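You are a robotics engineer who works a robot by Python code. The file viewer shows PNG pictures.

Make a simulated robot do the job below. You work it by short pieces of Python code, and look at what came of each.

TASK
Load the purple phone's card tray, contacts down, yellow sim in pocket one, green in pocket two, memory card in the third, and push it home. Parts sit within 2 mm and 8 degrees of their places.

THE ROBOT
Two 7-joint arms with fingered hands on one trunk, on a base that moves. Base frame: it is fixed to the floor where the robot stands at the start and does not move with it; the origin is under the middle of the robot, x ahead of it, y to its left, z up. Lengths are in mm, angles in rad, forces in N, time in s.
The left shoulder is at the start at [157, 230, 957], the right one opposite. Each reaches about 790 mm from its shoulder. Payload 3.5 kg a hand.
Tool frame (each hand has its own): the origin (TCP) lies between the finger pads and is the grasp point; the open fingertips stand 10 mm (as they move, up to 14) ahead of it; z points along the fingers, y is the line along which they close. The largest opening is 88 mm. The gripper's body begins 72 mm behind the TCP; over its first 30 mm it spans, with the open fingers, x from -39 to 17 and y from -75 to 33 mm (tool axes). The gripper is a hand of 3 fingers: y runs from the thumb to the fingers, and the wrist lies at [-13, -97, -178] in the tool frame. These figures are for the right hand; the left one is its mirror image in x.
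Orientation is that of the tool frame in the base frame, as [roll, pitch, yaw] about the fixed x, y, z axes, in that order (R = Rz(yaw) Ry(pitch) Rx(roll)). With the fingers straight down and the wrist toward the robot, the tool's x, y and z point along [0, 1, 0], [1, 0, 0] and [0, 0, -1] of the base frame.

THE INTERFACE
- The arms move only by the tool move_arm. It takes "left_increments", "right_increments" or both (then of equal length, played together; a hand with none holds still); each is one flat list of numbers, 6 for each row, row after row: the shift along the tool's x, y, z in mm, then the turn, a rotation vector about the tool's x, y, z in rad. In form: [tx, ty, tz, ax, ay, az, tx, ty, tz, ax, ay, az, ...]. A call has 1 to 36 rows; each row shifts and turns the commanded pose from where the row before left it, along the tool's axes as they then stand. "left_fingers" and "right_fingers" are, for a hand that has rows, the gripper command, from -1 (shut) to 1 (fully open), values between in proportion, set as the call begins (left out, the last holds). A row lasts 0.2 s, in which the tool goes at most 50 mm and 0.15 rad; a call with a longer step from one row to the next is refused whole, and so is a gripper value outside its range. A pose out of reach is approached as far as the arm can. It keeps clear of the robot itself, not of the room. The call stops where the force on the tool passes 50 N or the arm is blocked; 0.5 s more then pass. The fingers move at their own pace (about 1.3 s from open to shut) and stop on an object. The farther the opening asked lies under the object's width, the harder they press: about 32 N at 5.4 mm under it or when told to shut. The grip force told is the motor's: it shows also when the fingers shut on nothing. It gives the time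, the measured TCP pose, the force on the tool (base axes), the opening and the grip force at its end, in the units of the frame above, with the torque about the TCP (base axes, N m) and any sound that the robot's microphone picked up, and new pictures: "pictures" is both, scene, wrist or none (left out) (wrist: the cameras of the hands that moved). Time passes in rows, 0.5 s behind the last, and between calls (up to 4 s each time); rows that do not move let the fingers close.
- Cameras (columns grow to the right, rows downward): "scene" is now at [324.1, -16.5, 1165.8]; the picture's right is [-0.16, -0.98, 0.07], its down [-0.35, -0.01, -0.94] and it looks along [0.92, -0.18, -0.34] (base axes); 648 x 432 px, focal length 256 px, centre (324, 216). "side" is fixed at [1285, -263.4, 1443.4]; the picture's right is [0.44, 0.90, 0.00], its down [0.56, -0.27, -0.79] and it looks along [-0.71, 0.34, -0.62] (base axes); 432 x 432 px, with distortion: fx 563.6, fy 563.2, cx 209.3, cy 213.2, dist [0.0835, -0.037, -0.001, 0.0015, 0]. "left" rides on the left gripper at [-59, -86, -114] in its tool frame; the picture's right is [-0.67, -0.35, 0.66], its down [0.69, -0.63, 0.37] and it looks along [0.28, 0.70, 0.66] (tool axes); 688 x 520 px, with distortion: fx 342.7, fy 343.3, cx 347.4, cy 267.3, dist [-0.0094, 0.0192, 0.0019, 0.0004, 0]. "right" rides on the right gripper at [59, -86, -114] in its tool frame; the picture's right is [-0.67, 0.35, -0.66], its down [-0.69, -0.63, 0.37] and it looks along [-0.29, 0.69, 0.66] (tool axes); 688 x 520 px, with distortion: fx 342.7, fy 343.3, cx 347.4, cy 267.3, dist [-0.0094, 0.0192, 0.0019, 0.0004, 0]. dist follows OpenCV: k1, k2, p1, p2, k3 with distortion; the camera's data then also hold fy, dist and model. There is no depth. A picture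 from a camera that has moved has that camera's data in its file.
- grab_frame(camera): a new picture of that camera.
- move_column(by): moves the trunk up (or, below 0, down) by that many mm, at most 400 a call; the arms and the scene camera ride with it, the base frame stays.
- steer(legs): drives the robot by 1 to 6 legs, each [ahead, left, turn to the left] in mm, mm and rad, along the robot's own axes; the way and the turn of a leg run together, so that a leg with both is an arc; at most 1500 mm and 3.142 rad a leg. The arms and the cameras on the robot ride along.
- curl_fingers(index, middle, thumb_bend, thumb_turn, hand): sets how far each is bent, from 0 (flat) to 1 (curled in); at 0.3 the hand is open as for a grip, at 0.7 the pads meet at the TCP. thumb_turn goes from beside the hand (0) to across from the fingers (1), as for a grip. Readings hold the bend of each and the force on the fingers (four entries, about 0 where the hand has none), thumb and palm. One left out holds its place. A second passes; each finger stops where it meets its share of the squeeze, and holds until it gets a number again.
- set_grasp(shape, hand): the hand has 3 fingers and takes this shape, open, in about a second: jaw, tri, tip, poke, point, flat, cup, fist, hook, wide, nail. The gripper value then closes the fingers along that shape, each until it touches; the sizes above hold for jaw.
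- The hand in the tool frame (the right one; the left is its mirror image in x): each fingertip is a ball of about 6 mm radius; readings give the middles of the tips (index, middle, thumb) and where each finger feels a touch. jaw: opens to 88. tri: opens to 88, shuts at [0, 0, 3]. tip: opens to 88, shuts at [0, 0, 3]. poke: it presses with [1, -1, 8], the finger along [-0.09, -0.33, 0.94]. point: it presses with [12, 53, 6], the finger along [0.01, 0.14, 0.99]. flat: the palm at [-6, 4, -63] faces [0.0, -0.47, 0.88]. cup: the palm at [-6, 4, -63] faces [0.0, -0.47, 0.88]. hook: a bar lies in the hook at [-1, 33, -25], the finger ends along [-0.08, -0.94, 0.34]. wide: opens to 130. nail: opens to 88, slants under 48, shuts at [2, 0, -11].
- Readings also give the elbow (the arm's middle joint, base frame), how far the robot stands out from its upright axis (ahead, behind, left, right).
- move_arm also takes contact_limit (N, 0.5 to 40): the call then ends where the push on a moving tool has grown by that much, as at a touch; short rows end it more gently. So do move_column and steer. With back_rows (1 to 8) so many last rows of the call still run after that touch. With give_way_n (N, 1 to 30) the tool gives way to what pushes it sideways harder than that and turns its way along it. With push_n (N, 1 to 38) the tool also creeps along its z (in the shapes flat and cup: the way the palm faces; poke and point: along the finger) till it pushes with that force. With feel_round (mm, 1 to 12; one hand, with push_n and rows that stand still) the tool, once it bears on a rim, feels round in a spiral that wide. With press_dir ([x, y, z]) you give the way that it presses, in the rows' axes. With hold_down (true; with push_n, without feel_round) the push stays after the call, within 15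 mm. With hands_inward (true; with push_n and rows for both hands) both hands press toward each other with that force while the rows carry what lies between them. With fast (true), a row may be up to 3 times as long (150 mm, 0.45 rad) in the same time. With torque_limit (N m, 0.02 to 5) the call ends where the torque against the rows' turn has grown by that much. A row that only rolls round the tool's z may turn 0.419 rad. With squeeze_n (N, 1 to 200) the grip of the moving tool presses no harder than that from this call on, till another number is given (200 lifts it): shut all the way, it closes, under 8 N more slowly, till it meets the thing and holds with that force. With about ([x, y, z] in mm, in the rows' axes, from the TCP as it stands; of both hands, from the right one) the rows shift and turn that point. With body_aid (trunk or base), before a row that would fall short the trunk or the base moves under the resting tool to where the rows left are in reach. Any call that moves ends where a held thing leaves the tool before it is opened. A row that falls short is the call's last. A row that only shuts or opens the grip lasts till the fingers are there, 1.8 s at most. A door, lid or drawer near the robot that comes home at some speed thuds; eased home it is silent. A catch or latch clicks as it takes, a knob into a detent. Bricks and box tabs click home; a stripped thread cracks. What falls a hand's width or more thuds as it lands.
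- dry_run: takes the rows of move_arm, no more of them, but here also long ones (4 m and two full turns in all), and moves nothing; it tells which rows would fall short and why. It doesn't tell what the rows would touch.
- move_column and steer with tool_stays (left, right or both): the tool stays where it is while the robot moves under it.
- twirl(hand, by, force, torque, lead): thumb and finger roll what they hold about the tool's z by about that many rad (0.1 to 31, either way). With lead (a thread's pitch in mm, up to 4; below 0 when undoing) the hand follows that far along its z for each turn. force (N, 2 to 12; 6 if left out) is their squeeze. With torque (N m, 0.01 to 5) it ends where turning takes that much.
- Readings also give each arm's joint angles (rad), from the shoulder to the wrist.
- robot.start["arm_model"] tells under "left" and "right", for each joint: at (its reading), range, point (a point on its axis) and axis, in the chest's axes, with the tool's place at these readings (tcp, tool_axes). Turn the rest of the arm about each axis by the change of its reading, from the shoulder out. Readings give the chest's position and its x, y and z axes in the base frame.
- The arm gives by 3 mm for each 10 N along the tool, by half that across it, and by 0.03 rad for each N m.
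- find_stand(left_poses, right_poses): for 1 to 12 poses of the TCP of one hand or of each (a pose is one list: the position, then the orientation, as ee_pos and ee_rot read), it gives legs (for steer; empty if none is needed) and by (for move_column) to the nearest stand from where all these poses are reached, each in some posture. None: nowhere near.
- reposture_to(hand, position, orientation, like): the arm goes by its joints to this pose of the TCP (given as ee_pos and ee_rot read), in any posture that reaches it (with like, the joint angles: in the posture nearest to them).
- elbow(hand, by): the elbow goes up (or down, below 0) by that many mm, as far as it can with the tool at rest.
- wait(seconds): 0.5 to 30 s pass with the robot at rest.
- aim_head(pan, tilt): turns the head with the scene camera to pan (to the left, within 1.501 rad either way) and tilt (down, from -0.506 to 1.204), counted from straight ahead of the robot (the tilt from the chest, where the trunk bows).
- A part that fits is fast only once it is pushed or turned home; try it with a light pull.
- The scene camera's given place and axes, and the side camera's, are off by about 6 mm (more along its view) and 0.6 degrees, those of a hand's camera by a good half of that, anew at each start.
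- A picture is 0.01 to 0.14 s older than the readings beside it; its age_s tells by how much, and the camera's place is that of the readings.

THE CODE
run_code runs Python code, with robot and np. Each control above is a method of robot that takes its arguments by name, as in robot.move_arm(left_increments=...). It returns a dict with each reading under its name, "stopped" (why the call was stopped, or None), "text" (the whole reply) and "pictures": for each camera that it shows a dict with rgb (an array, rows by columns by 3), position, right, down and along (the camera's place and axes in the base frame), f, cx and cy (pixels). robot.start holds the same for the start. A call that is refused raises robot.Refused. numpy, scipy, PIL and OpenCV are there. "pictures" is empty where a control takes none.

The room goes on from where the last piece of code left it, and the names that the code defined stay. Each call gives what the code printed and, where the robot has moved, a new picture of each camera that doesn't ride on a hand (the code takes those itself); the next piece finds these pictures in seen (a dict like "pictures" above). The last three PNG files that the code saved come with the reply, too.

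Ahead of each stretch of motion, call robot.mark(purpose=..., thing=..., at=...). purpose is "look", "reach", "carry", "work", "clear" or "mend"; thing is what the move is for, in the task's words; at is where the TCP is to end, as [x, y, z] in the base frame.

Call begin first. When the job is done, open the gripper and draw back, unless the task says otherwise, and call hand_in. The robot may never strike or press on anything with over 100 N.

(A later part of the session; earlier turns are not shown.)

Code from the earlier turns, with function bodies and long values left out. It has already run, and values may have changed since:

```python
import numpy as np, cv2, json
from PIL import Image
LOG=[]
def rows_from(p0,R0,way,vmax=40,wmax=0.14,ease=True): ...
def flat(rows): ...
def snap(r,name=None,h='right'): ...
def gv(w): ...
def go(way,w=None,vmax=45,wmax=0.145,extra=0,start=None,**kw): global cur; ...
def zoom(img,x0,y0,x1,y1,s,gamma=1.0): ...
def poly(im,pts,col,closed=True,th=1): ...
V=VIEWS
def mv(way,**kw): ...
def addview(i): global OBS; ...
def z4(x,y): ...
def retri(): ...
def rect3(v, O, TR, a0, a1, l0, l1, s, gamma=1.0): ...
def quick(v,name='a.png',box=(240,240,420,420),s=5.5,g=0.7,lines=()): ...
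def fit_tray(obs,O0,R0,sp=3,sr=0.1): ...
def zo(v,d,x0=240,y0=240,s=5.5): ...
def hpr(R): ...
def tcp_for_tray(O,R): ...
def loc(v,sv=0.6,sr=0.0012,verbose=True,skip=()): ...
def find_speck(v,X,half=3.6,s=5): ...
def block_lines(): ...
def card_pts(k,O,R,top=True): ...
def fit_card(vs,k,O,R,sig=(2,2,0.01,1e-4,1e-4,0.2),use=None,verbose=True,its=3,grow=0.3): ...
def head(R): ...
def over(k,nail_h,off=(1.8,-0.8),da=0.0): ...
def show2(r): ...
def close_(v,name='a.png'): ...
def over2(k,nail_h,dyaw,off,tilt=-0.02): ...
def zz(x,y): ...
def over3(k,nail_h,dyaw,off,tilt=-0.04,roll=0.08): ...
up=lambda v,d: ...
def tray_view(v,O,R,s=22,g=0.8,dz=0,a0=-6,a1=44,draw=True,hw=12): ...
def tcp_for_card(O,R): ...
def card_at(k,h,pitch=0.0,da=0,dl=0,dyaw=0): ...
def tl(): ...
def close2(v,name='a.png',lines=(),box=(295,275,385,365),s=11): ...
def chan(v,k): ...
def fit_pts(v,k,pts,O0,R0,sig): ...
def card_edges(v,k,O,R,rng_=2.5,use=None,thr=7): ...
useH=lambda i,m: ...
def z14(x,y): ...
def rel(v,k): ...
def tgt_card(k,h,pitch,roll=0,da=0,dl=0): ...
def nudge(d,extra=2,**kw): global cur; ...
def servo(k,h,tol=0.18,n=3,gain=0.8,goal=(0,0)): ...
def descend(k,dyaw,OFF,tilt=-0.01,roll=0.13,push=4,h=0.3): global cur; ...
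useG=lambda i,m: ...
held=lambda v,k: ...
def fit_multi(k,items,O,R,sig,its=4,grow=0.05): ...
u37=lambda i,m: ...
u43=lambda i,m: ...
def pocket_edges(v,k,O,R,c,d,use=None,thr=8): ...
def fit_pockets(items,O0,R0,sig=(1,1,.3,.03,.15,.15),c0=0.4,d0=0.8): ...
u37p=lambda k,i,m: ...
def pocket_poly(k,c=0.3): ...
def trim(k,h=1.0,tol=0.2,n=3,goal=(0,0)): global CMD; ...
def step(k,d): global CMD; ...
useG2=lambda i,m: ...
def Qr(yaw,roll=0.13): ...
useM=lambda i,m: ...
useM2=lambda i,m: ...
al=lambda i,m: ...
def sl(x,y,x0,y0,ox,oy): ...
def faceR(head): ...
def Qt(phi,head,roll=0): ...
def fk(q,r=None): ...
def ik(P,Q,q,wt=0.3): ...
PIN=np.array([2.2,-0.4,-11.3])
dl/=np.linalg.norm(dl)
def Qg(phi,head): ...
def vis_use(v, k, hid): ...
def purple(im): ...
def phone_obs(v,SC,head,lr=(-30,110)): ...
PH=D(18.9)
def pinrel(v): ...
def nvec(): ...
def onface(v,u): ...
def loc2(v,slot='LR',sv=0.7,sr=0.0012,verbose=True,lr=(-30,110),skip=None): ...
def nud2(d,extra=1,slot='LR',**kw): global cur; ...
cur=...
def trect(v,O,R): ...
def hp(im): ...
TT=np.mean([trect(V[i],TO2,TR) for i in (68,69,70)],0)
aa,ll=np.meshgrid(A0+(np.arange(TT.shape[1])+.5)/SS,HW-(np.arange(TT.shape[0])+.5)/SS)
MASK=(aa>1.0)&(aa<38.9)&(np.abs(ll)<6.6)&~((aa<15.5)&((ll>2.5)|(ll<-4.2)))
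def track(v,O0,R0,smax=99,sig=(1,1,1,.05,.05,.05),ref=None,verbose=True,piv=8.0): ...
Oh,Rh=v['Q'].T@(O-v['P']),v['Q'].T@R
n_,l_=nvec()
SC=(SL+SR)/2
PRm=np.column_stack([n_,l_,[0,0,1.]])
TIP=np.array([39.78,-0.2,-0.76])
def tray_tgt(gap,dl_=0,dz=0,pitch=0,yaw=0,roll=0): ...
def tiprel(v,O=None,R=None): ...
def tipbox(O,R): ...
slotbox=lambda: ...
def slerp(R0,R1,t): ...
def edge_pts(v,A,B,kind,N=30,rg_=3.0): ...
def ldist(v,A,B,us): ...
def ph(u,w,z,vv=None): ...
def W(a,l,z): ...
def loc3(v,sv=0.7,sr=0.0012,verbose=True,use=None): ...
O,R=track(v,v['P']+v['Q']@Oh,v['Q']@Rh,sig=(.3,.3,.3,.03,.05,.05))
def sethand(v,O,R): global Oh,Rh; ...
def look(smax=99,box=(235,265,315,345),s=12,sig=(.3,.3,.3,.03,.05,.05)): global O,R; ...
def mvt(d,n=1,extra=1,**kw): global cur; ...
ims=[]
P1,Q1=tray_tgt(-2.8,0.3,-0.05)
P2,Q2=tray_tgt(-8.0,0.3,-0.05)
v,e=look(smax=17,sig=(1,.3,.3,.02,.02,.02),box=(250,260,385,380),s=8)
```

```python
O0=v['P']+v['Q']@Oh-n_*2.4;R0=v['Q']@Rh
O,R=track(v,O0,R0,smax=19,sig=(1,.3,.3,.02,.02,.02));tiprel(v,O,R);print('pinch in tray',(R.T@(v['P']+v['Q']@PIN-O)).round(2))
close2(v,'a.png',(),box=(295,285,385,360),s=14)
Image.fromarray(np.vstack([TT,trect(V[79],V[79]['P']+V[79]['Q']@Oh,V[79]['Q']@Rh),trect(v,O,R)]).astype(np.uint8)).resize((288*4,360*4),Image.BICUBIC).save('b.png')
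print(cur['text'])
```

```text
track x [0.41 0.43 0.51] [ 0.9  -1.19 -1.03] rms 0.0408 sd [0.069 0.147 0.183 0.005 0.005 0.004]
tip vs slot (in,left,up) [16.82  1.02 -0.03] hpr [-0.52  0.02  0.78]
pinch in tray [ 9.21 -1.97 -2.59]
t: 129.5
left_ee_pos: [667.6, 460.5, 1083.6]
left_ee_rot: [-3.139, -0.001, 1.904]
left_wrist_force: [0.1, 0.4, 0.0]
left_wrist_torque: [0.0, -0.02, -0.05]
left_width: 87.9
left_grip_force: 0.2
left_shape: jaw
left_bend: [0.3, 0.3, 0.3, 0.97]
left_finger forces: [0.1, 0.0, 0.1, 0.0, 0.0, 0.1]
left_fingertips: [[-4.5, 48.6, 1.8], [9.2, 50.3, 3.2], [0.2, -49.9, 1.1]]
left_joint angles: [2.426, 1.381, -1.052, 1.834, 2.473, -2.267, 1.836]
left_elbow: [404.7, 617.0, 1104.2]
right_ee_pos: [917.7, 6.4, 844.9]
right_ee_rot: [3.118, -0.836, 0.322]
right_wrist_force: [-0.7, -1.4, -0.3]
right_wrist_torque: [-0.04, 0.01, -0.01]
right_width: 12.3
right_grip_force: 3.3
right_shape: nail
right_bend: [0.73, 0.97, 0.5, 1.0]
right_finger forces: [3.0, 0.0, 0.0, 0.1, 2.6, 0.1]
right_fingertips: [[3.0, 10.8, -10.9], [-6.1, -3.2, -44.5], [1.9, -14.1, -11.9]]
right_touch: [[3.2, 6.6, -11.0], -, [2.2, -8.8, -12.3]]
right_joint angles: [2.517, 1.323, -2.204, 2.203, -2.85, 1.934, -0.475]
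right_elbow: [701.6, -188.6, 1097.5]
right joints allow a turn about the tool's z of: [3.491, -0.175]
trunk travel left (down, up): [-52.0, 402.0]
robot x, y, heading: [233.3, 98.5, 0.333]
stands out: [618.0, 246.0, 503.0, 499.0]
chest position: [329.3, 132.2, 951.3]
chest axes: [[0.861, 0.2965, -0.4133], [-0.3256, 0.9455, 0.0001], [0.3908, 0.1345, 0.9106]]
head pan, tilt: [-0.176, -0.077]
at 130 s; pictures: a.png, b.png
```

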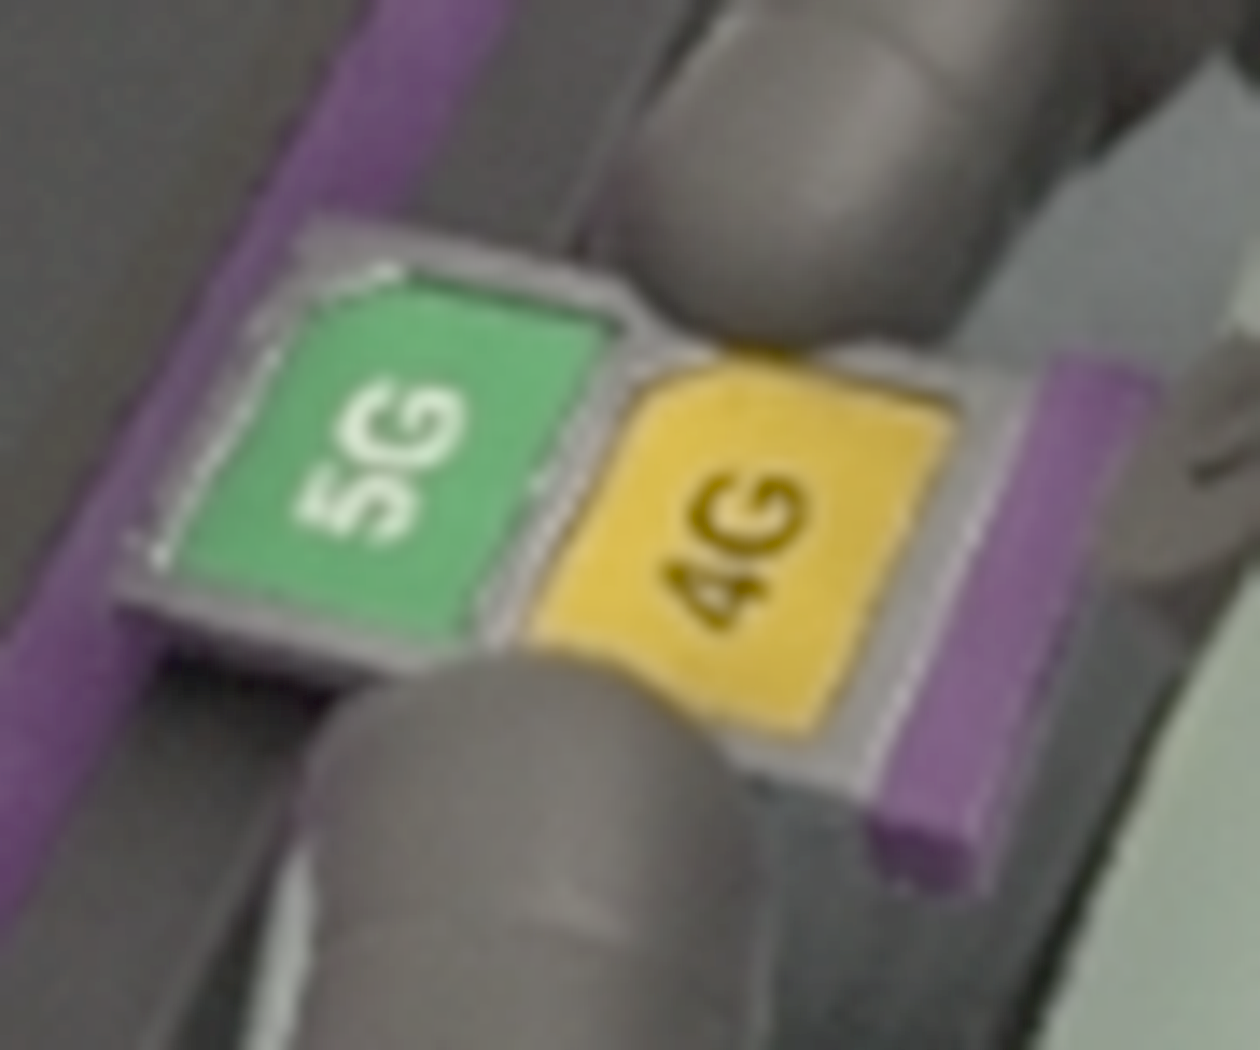

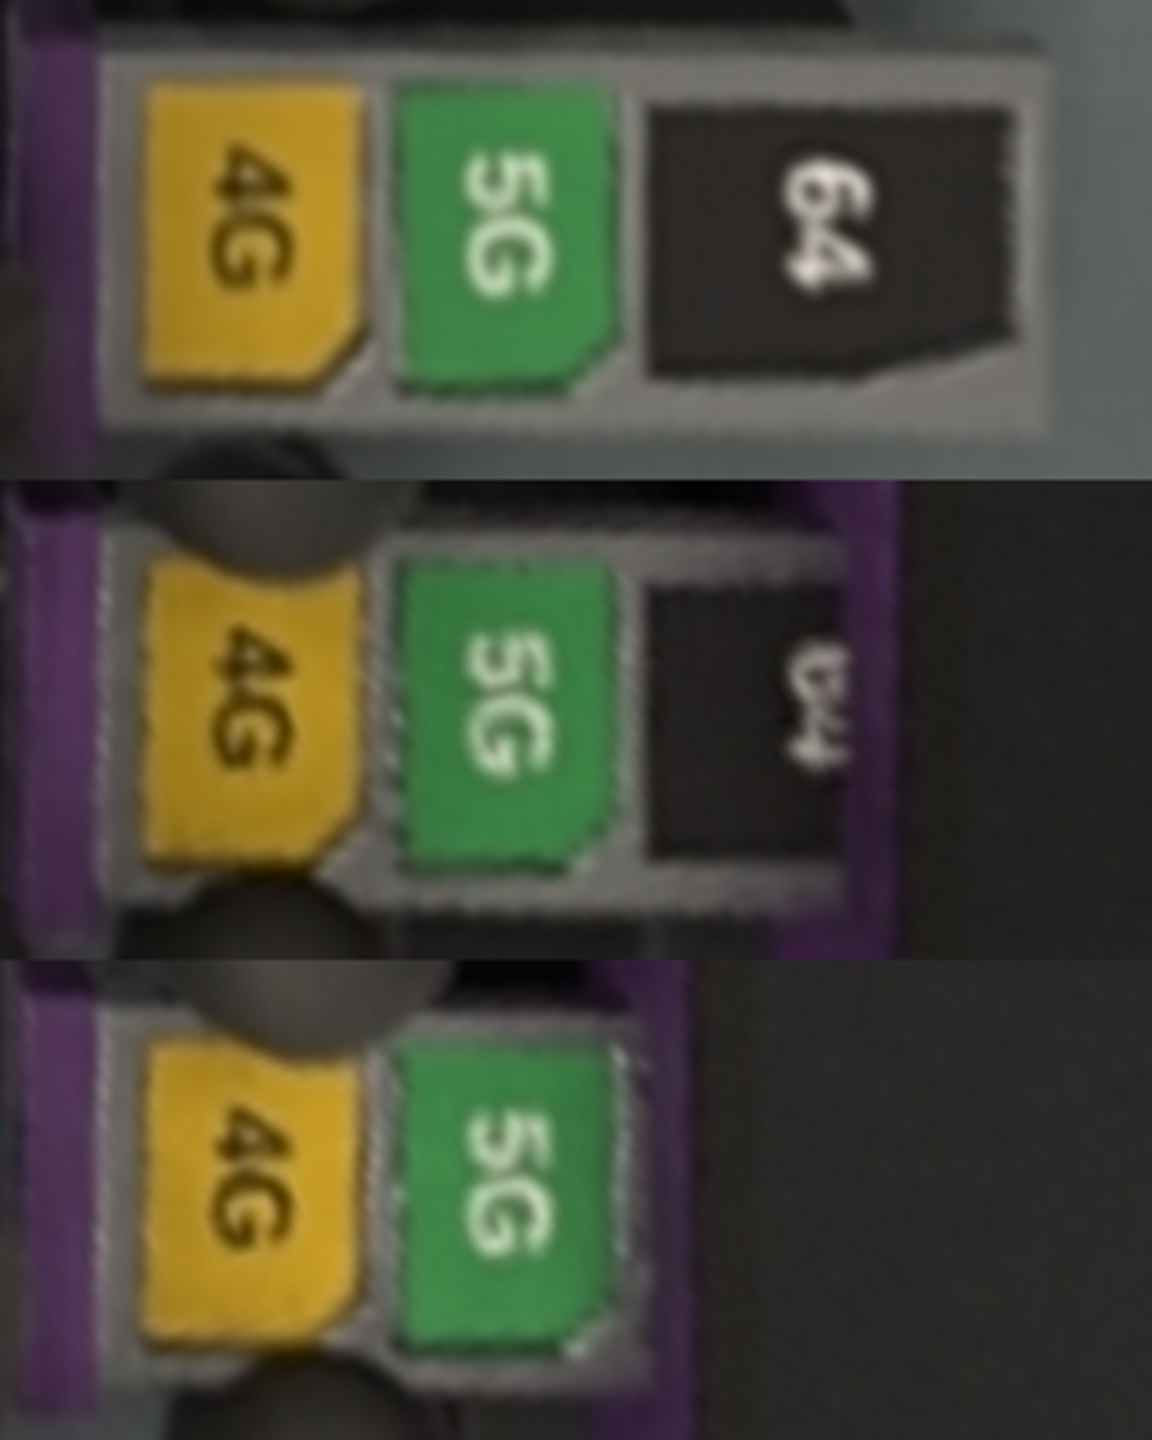

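```python
PINC=np.array([2.7,-1.3,-11.5])
def pushrel(v):
    e=PRm.T@(v['P']+v['Q']@PINC-SC);print('tips vs slot (in,left,up)',e.round(2),'line',(PRm.T@v['Q']@dl).round(3));return e
e=pushrel(v)
Qp=v['Q']
def ppos(a,l,z): return SC+PRm@np.array([a,l,z])-Qp@PINC
robot.mark(purpose="reach", thing="card tray's cap", at=[float(x) for x in ppos(-35,0.3,2.2).round(1)])
way=[(ppos(e[0]-2,e[1]+0.8,e[2]+0.4),Qp),(ppos(e[0]-9,0.5,1.6),Qp),(ppos(-31,0.4,2.2),Qp),(ppos(-35.5,0.3,2.2),Qp)]
rows=np.vstack([np.zeros((3,6)),rows_from(v['P'],v['Q'],way,45,0.145),np.zeros((1,6))])
cur=robot.move_arm(right_increments=flat(rows),right_fingers=gv(27));show2(cur)
v=snap(cur);loc3(v);pushrel(v)
Rs=PRm;Os=SC+PRm@[16.8,0.3,0]-Rs@TIP
O,R=track(v,Os,Rs,smax=19,sig=(1,.3,.3,.01,.02,.02));tiprel(v,O,R)
close2(v,'a.png',(),box=(240,255,390,380),s=8)
```

```text
tips vs slot (in,left,up) [-13.55   0.45  -1.4 ] line [ 0.031 -0.999 -0.016]
t 132.1 stop None | pos [898.8   0.1 847.6] yaw -72.6 z [ 0.711  0.212 -0.67 ] | F [0.4, -0.1, -0.9] w 26.9 g 0.1
   tips [[1.6, 20.0, -9.7], [-8.4, -2.7, -38.6], [1.9, -20.0, -12.1]] ff [0.0, 0.0, 0.0, 0.0, 0.0, 0.1] q [2.555, 1.353, -2.227, 2.286, -2.871, 1.986, -0.469]
    ["right joints allow a turn about the tool's z of: [3.491, -0.175]"]
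   touch None meanF None bend [0.68, 0.93, 0.5, 1.0]
view 81
loc3 ['s2'] [ 0.08 -0.14] {'white': (26, -0.05), 'foot': (30, 0.72), 'foot2': (30, 0.33), 'footL': (30, -0.03), 'ledge2': (30, -0.48), 'top': (30, -0.09), 'farwhite': (24, 0.29)} d [-0.0553 -0.6147 -0.8952  0.001  -0.0029  0.0002] P [899.08  -0.69 846.9 ]
tips vs slot (in,left,up) [-34.36   1.38   1.36] line [ 0.031 -0.999 -0.015]
track x [-0.21  0.83  0.05] [ 0.22 -0.42  0.5 ] rms 0.0455 sd [0.104 0.151 0.191 0.004 0.004 0.003]
tip vs slot (in,left,up) [16.59  1.41  0.28] hpr [0.5  0.42 0.21]
at 132 s; pictures: scene, side, a.png
```

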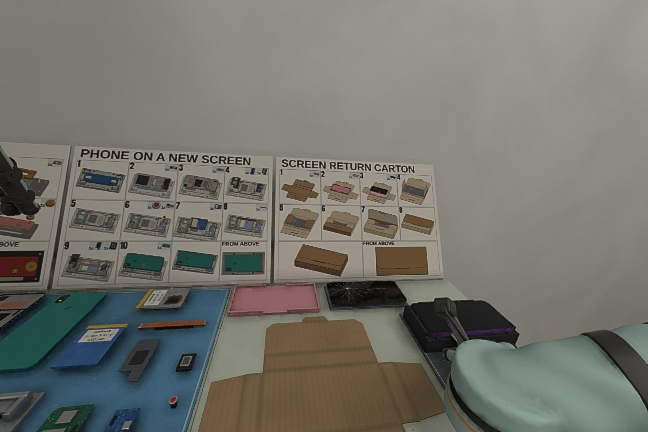

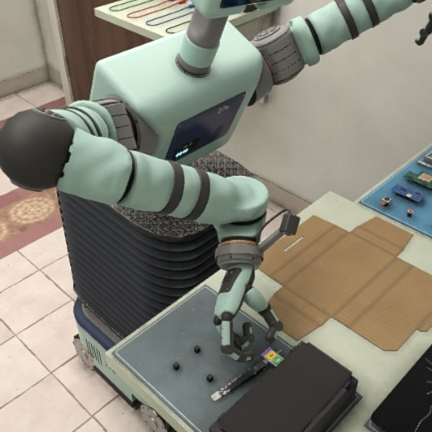

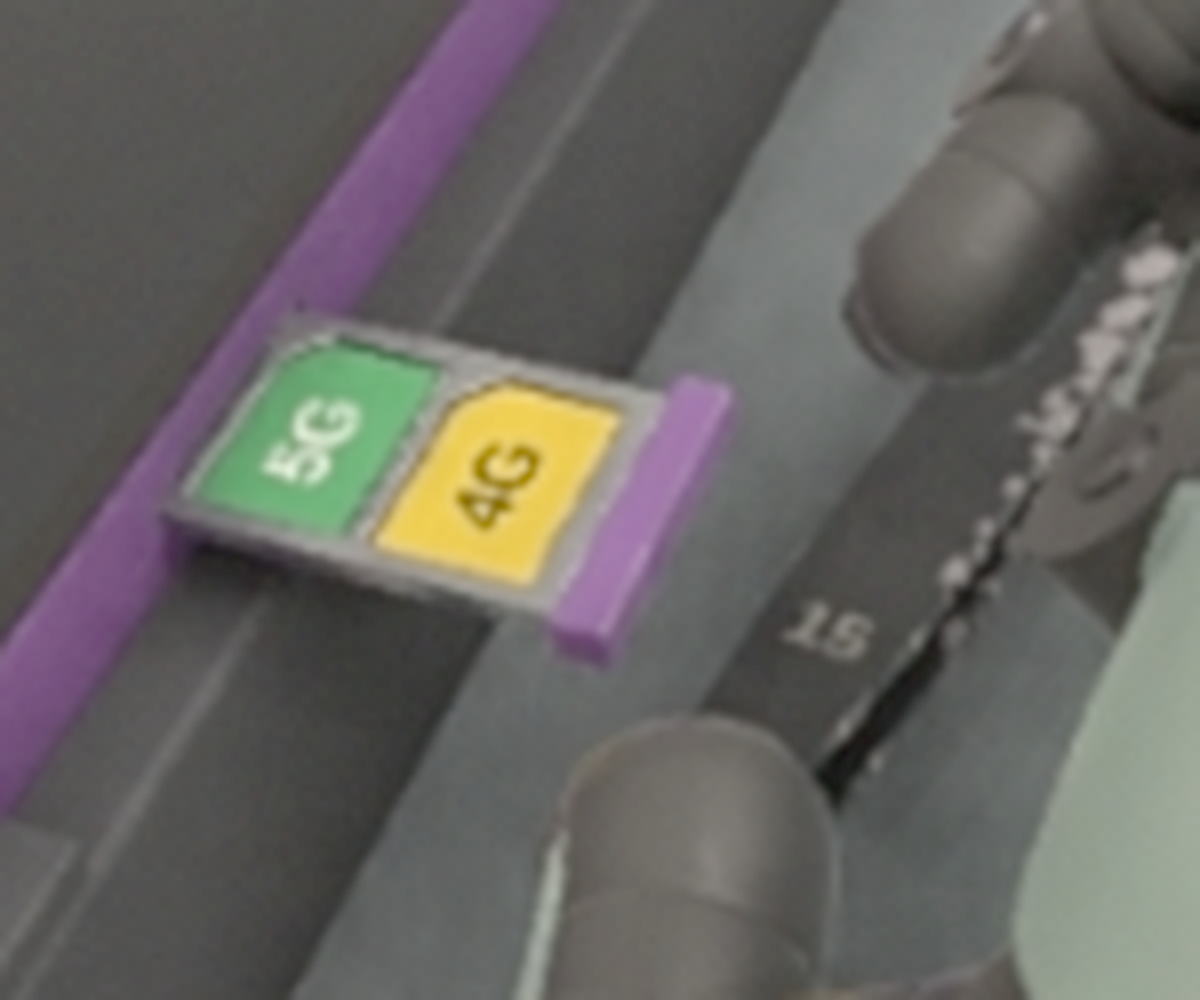

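```python
ims=[]
for i in (75,77,78,79,80,81):
    im,T=rect3(V[i],SC,faceR(PH),-16,16,-4.5,5.5,24,0.6)
    poly(im,T([(-8.1,-1),(8.1,-1),(8.1,1),(-8.1,1)]),(255,0,0))
    cv2.putText(im,f'{i}',(5,20),cv2.FONT_HERSHEY_SIMPLEX,0.6,(255,255,0),1)
    ims.append(im)
Image.fromarray(np.hstack([np.vstack(ims[:3]),np.vstack(ims[3:])])).save('a.png')
im,T=rect3(V[81],SC+[0,0,0.8],PRm,-30,6,-13,13,30,0.6)
poly(im,T([(0,8.1),(-28,8.1),(-28,-8.1),(0,-8.1)]),(255,0,0));Image.fromarray(im).save('b.png')
```

```text
at 132 s; pictures: a.png, b.png
```

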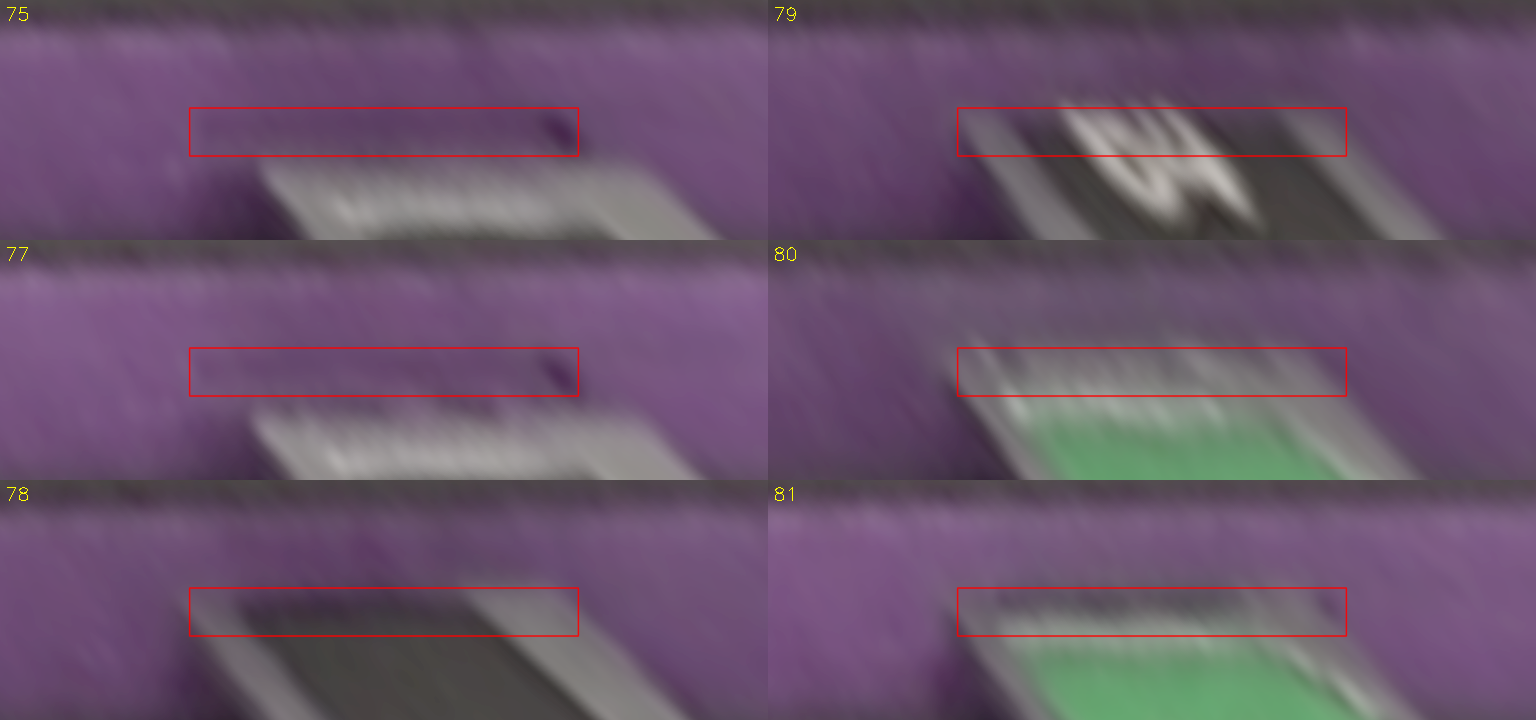

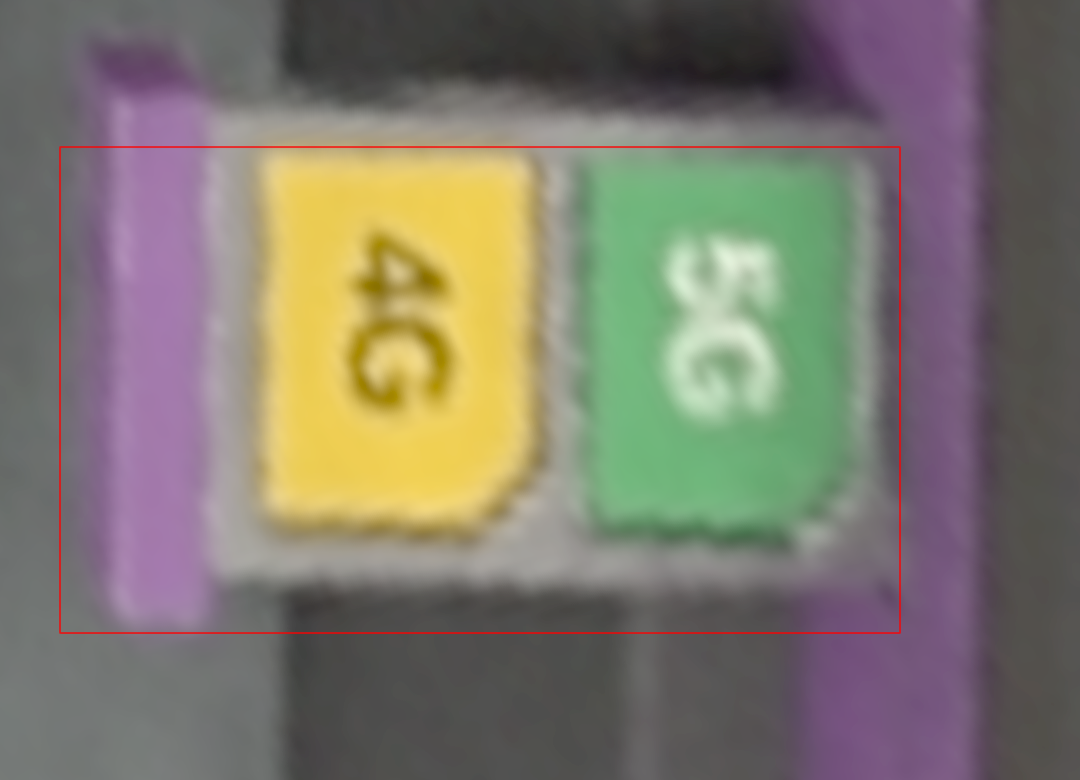

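```python
try:
    print([(r['t'],r['right_width'],r['right_grip_force'],r['right_finger forces']) for r in LOG if isinstance(r,dict) and r.get('right_grip_force',0)>4.5][:6])
except Exception as ex: print(ex,type(LOG),len(LOG))
def mvp(ds,w=None,extra=1,pre=0,**kw):
    global cur
    v=V[-1];rows=[0.]*6*pre
    for d in ds: rows+=[float(x) for x in v['Q'].T@PRm@np.array(d)]+[0,0,0]
    if w is not None: kw['right_fingers']=gv(w)
    cur=robot.move_arm(right_increments=rows+[0]*6*extra,**kw)
    known=('t:','left_','right_','trunk','robot x','stands','chest','head','right joints')
    print('stop',cur['stopped'],[l for l in cur['text'].split('\n') if not l.startswith(known)])
def look2(smax,dep,lat):
    global O,R
    v=snap(cur);loc3(v,verbose=False);e=pushrel(v)
    F=cur.get('right_mean force') or cur['right_wrist_force']
    print('F(phone frame)',(PRm.T@np.array(F)).round(2),'ff',cur['right_finger forces'],'w',cur['right_width'],'tips',[(PRm.T@(v['P']+v['Q']@t-SC)).round(1).tolist() for t in v['tips'][[0,2]]],'touch',cur.get('right_touch'))
    im,T=rect3(v,SC+[0,0,0.8],PRm,-36,6,-14,14,22,0.6)
    poly(im,T([(0,8.1),(-28,8.1),(-28,-8.1),(0,-8.1)]),(255,0,0))
    a,_=zoom(v['rgb'],260,270,388,380,5.6,0.6)
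    Image.fromarray(np.hstack([im,a[:im.shape[0]]])).save('a.png')
    if smax:
        Os=SC+PRm@[dep,lat,0]-PRm@TIP
        O,R=track(v,Os,PRm,smax=smax,sig=(1,.5,.2,.01,.02,.03));tiprel(v,O,R)
    return v,e
mvp([(0.6,-0.1,0.2),(0.6,-0.1,0.2)],w=2.0,pre=3,extra=1)
v,e=look2(19,16.6,1.2)
```

```text
[]
stop None []
view 82
tips vs slot (in,left,up) [-33.38   0.65   1.95] line [ 0.031 -0.999 -0.014]
F(phone frame) [0.17 1.11 0.3 ] ff [0.0, 0.1, 0.0, 0.1, 0.1, 0.0] w 2.7 tips [[-32.8, -7.9, 1.4], [-34.3, 6.4, 1.3]] touch None
track x [-0.07 -0.07  0.14] [ 0.43 -0.63  0.41] rms 0.0513 sd [0.088 0.13  0.166 0.005 0.004 0.003]
tip vs slot (in,left,up) [16.53  1.36  0.49] hpr [0.4  0.63 0.42]
at 135 s; pictures: scene, side, a.png
```

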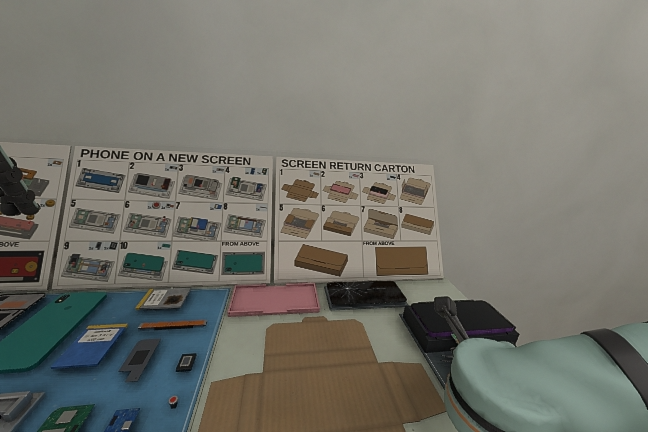

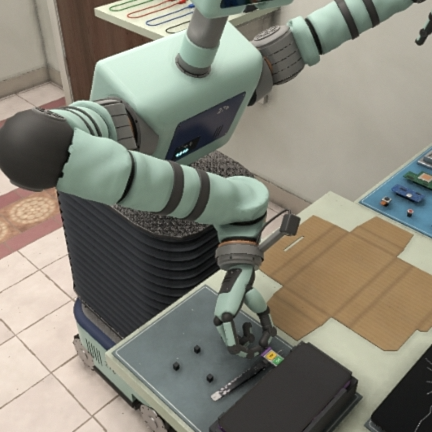

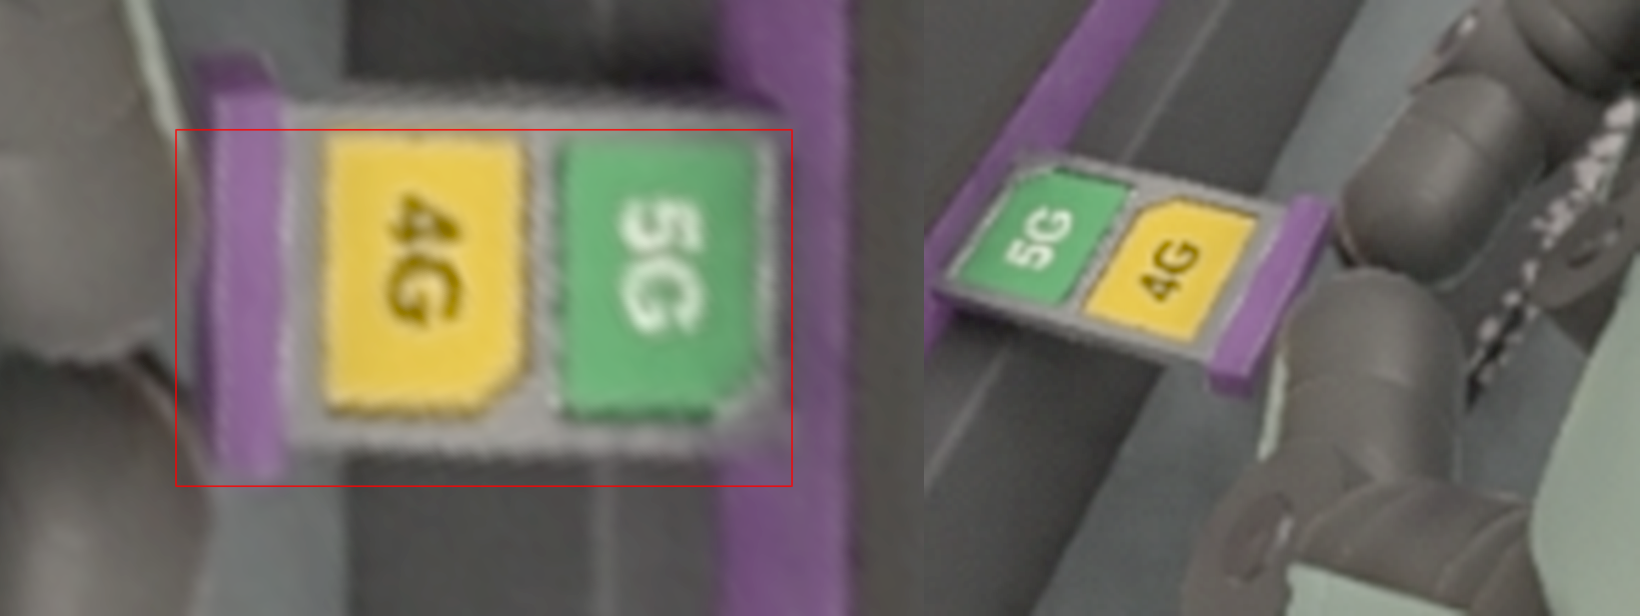

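```python
robot.mark(purpose="work", thing="card tray", at=[float(x) for x in ppos(-9,0.3,2.3).round(1)])
mvp([(0,0.9,0),(0.2,0.8,0),(0.9,0,0),(1.0,-0.3,0),(0.6,-0.9,0),(0.5,-0.9,0),(0.4,-0.8,0)],w=0,pre=1,extra=2,squeeze_n=3,contact_limit=5)
v,e=look2(0,16.6,1.2)
```

```text
stop None []
view 83
tips vs slot (in,left,up) [-30.55  -0.97   3.19] line [ 0.032 -0.999 -0.016]
F(phone frame) [-2.29  1.55  1.3 ] ff [0.0, 0.1, 0.0, 0.0, 0.0, 0.0] w 0.0 tips [[-29.0, -6.4, 3.6], [-30.3, 2.3, 2.4]] touch None
at 137 s; pictures: scene, side, a.png
```

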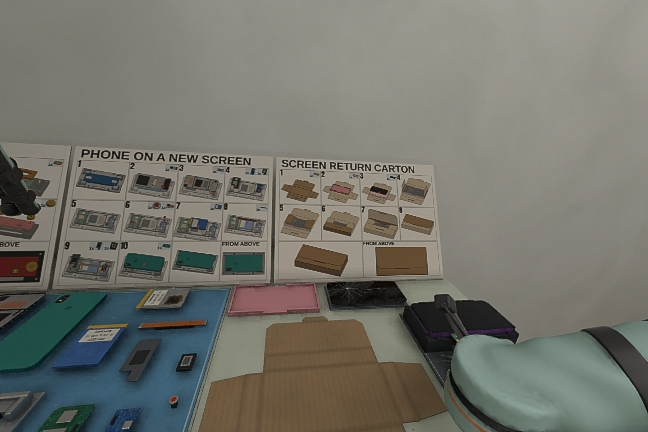

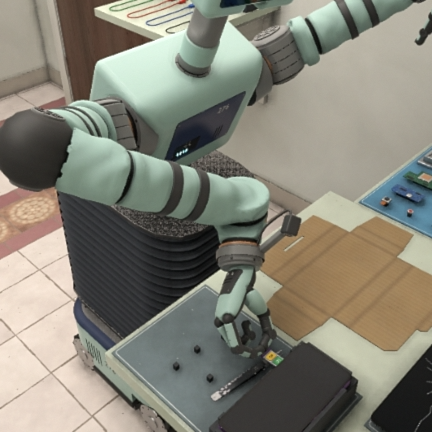

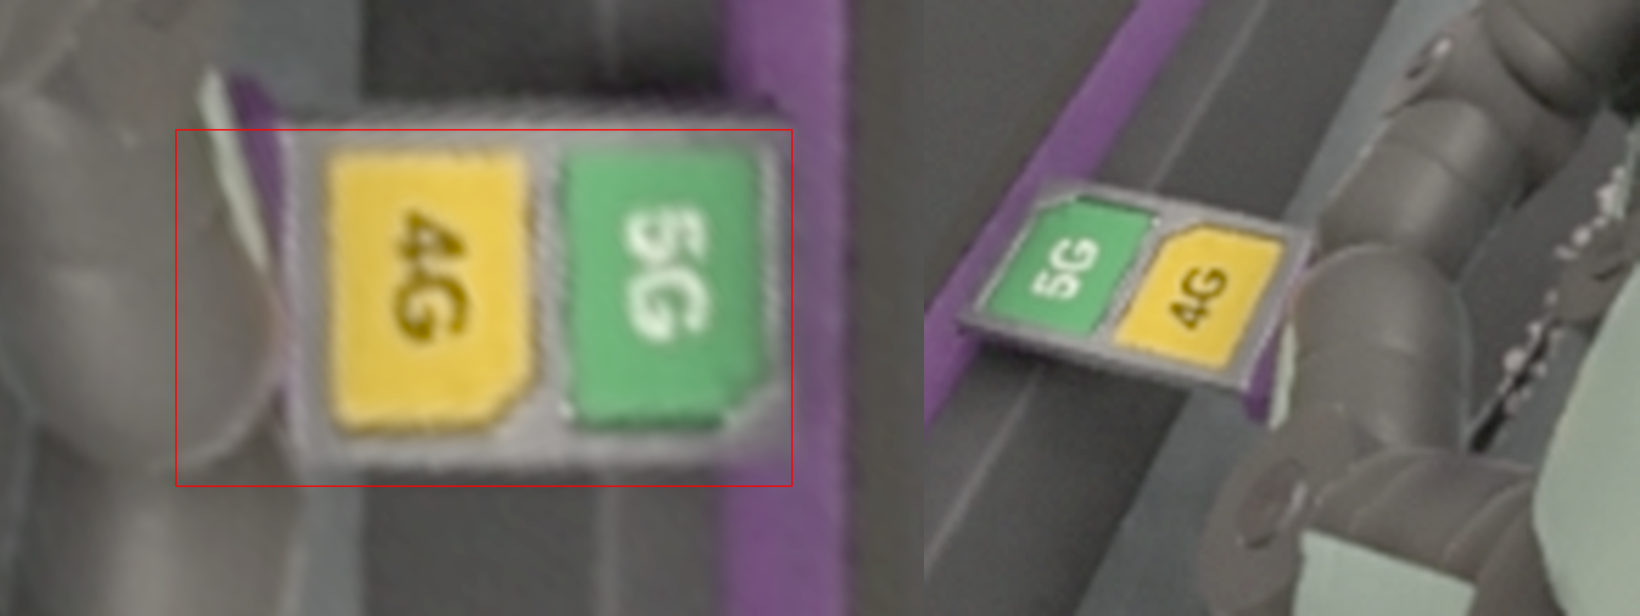

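```python
MASK0=MASK.copy()
MASK=(aa>2.6)&(aa<38.9)&(np.abs(ll)<6.6)
for i in (81,82,83):
    Os=SC+PRm@[16.6,1.1,0]-PRm@TIP
    O,R=track(V[i],Os,PRm,smax=20.5,sig=(1,1,.5,.05,.05,.05),piv=23);tiprel(V[i],O,R)
    print('   mouth',(PRm.T@(O+R@[22.9,-0.2,-.76]-SC)).round(2),'cap',(PRm.T@(O+R@[-3,-0.2,-.76]-SC)).round(2))
print(cur['text'][cur['text'].find('right_ee_pos'):])
```

```text
track x [-0.04  0.2   0.21] [ 0.97 -0.45  0.46] rms 0.0477 sd [0.115 0.152 0.183 0.003 0.003 0.002]
tip vs slot (in,left,up) [16.56  1.43  0.34] hpr [0.45 0.45 0.97]
   mouth [-0.32  1.3   0.21] cap [-26.22   1.09   0.  ]
track x [-0.14  0.2   0.4 ] [ 0.9  -0.48  0.26] rms 0.0529 sd [0.116 0.154 0.187 0.003 0.003 0.002]
tip vs slot (in,left,up) [16.46  1.38  0.53] hpr [0.25 0.48 0.9 ]
   mouth [-0.42  1.3   0.39] cap [-26.32   1.19   0.18]
track x [-0.05  0.29  0.7 ] [ 1.61 -0.12  2.12] rms 0.0505 sd [0.111 0.15  0.189 0.003 0.004 0.003]
tip vs slot (in,left,up) [16.54  2.    0.73] hpr [2.12 0.15 1.61]
   mouth [-0.33  1.38  0.69] cap [-26.21   0.42   0.63]
right_ee_pos: [902.1, -0.6, 850.1]
right_ee_rot: [3.118, -0.836, 0.323]
right_wrist_force: [-2.3, 1.1, 1.2]
right_mean force: [-2.67, 0.72, 1.3]
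right_wrist_torque: [-0.03, -0.01, 0.02]
right_width: 0.0
right_grip_force: 3.1
right_shape: nail
right_bend: [0.76, 0.97, 0.56, 1.0]
right_finger forces: [0.0, 0.1, 0.0, 0.0, 0.0, 0.0]
right_fingertips: [[4.1, 4.1, -10.5], [-6.8, -2.8, -44.0], [2.3, -4.6, -10.9]]
right_joint angles: [2.553, 1.358, -2.224, 2.269, -2.868, 1.972, -0.482]
right_elbow: [694.9, -197.2, 1097.1]
right joints allow a turn about the tool's z of: [3.491, -0.175]
trunk travel left (down, up): [-52.0, 402.0]
robot x, y, heading: [233.3, 98.5, 0.333]
stands out: [600.0, 247.0, 503.0, 506.0]
chest position: [329.5, 133.0, 950.6]
chest axes: [[0.8612, 0.2964, -0.4128], [-0.3256, 0.9455, -0.0003], [0.3903, 0.1347, 0.9108]]
head pan, tilt: [-0.176, -0.077]
at 137 s; pictures: none, as the robot has not moved
```

```python
r=robot.wait(seconds=1.0);print(r['right_wrist_force'],r.get('right_mean force'),(PRm.T@np.array(r.get('right_mean force') or r['right_wrist_force'])).round(2),r['right_wrist_torque'],r['right_finger forces'],r['left_wrist_force'],r.get('left_mean force'))
cur=r
v,e=look2(0,16.6,1.2)
ims=[]
for i in (79,80,81,82,83,84):
    im,T=rect3(V[i],SC,faceR(PH),-16,16,-4.5,5.5,24,0.6)
    poly(im,T([(-8.1,-1),(8.1,-1),(8.1,1),(-8.1,1)]),(255,0,0))
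    cv2.putText(im,f'{i}',(5,20),cv2.FONT_HERSHEY_SIMPLEX,0.6,(255,255,0),1)
    ims.append(im)
Image.fromarray(np.hstack([np.vstack(ims[:3]),np.vstack(ims[3:])])).save('b.png')
```

```text
[-2.6, 1.0, 2.5] [-2.5, 0.48, 1.15] [-2.21  1.26  1.15] [0.0, -0.02, 0.0] [0.0, 0.0, 0.1, 0.0, 0.0, 0.0] [-0.1, 0.3, 0.4] [-0.07, -0.01, 0.08]
view 84
tips vs slot (in,left,up) [-30.49  -1.07   3.17] line [ 0.032 -0.999 -0.016]
F(phone frame) [-2.21  1.26  1.15] ff [0.0, 0.0, 0.1, 0.0, 0.0, 0.0] w 0.0 tips [[-28.9, -6.5, 3.6], [-30.2, 2.2, 2.4]] touch None
at 138 s; pictures: scene, side, a.png, b.png
```

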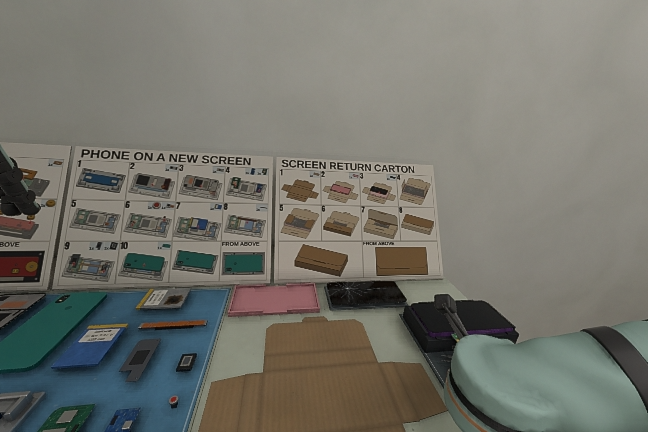

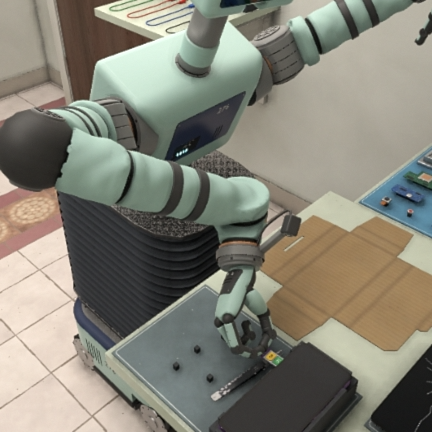

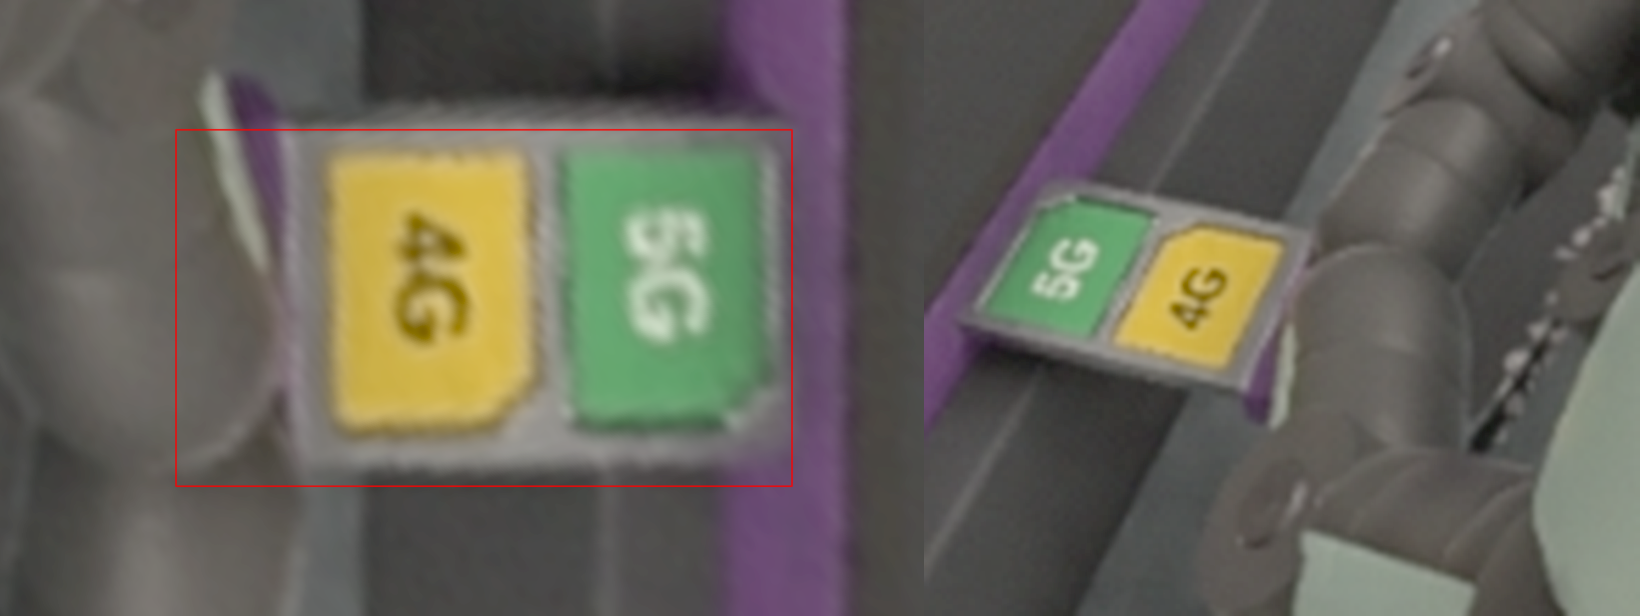

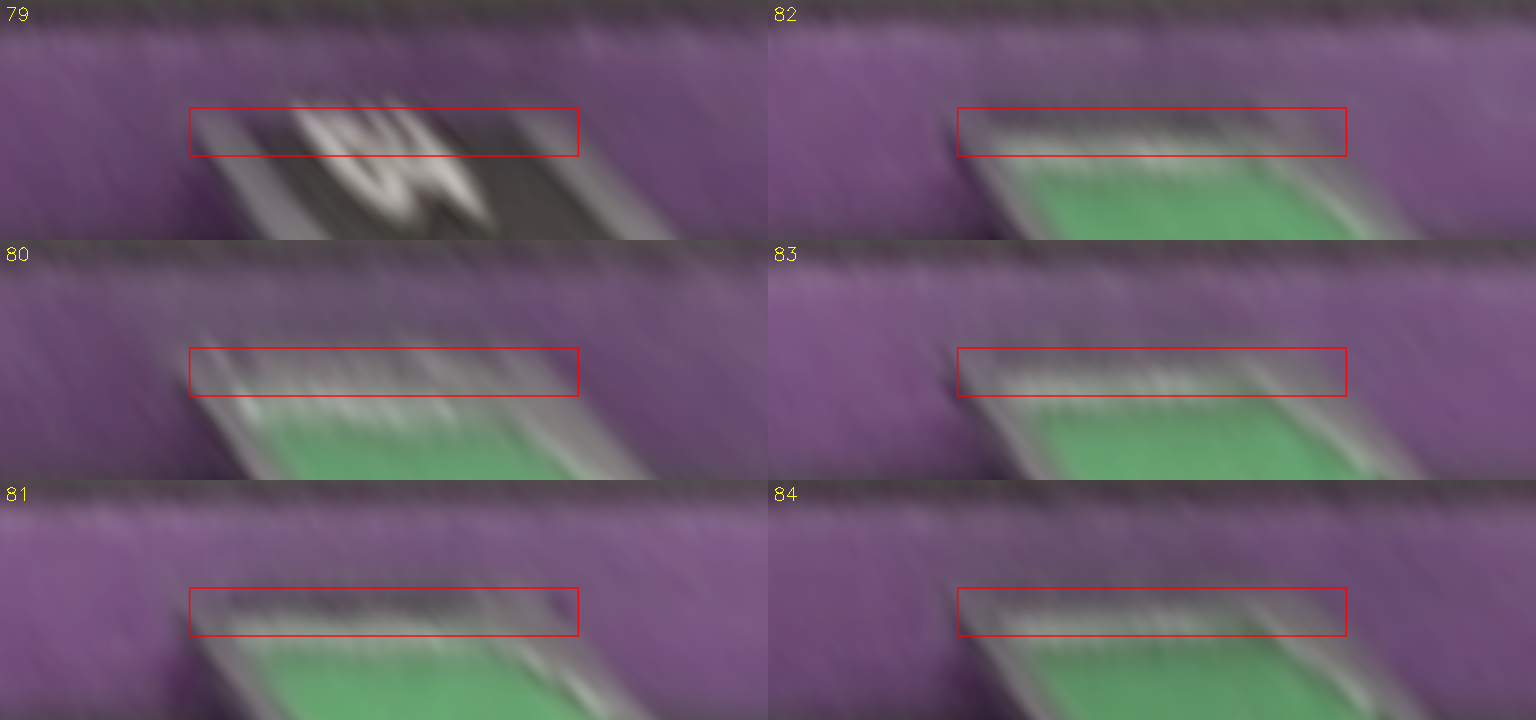

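```python
robot.mark(purpose="mend", thing="card tray", at=[float(x) for x in ppos(-34,1.8,0.2).round(1)])
mvp([(-2.0,0.6,0),(-2.0,1.4,-1.6),(0,0.6,-1.1)],extra=2)
v,e=look2(0,16.6,1.2)
Os=SC+PRm@[16.6,1.1,0]-PRm@TIP
O,R=track(v,Os,PRm,smax=20.5,sig=(1,1,.5,.05,.05,.05),piv=23);tiprel(v,O,R)
print('   mouth',(PRm.T@(O+R@[22.9,-0.2,-.76]-SC)).round(2),'cap',(PRm.T@(O+R@[-3,-0.2,-.76]-SC)).round(2))
```

```text
stop None []
view 85
tips vs slot (in,left,up) [-33.3    0.09   0.45] line [ 0.031 -0.999 -0.015]
F(phone frame) [0.25 0.04 0.07] ff [0.1, 0.0, 0.0, 0.0, 0.1, 0.1] w 0.0 tips [[-31.8, -5.3, 0.9], [-33.0, 3.4, -0.3]] touch None
track x [0.07 0.18 0.48] [ 0.97 -0.26  2.56] rms 0.0507 sd [0.11  0.147 0.177 0.003 0.003 0.002]
tip vs slot (in,left,up) [16.66  2.02  0.56] hpr [2.55 0.28 0.96]
   mouth [-0.2   1.27  0.48] cap [-26.08   0.12   0.35]
at 139 s; pictures: scene, side, a.png
```

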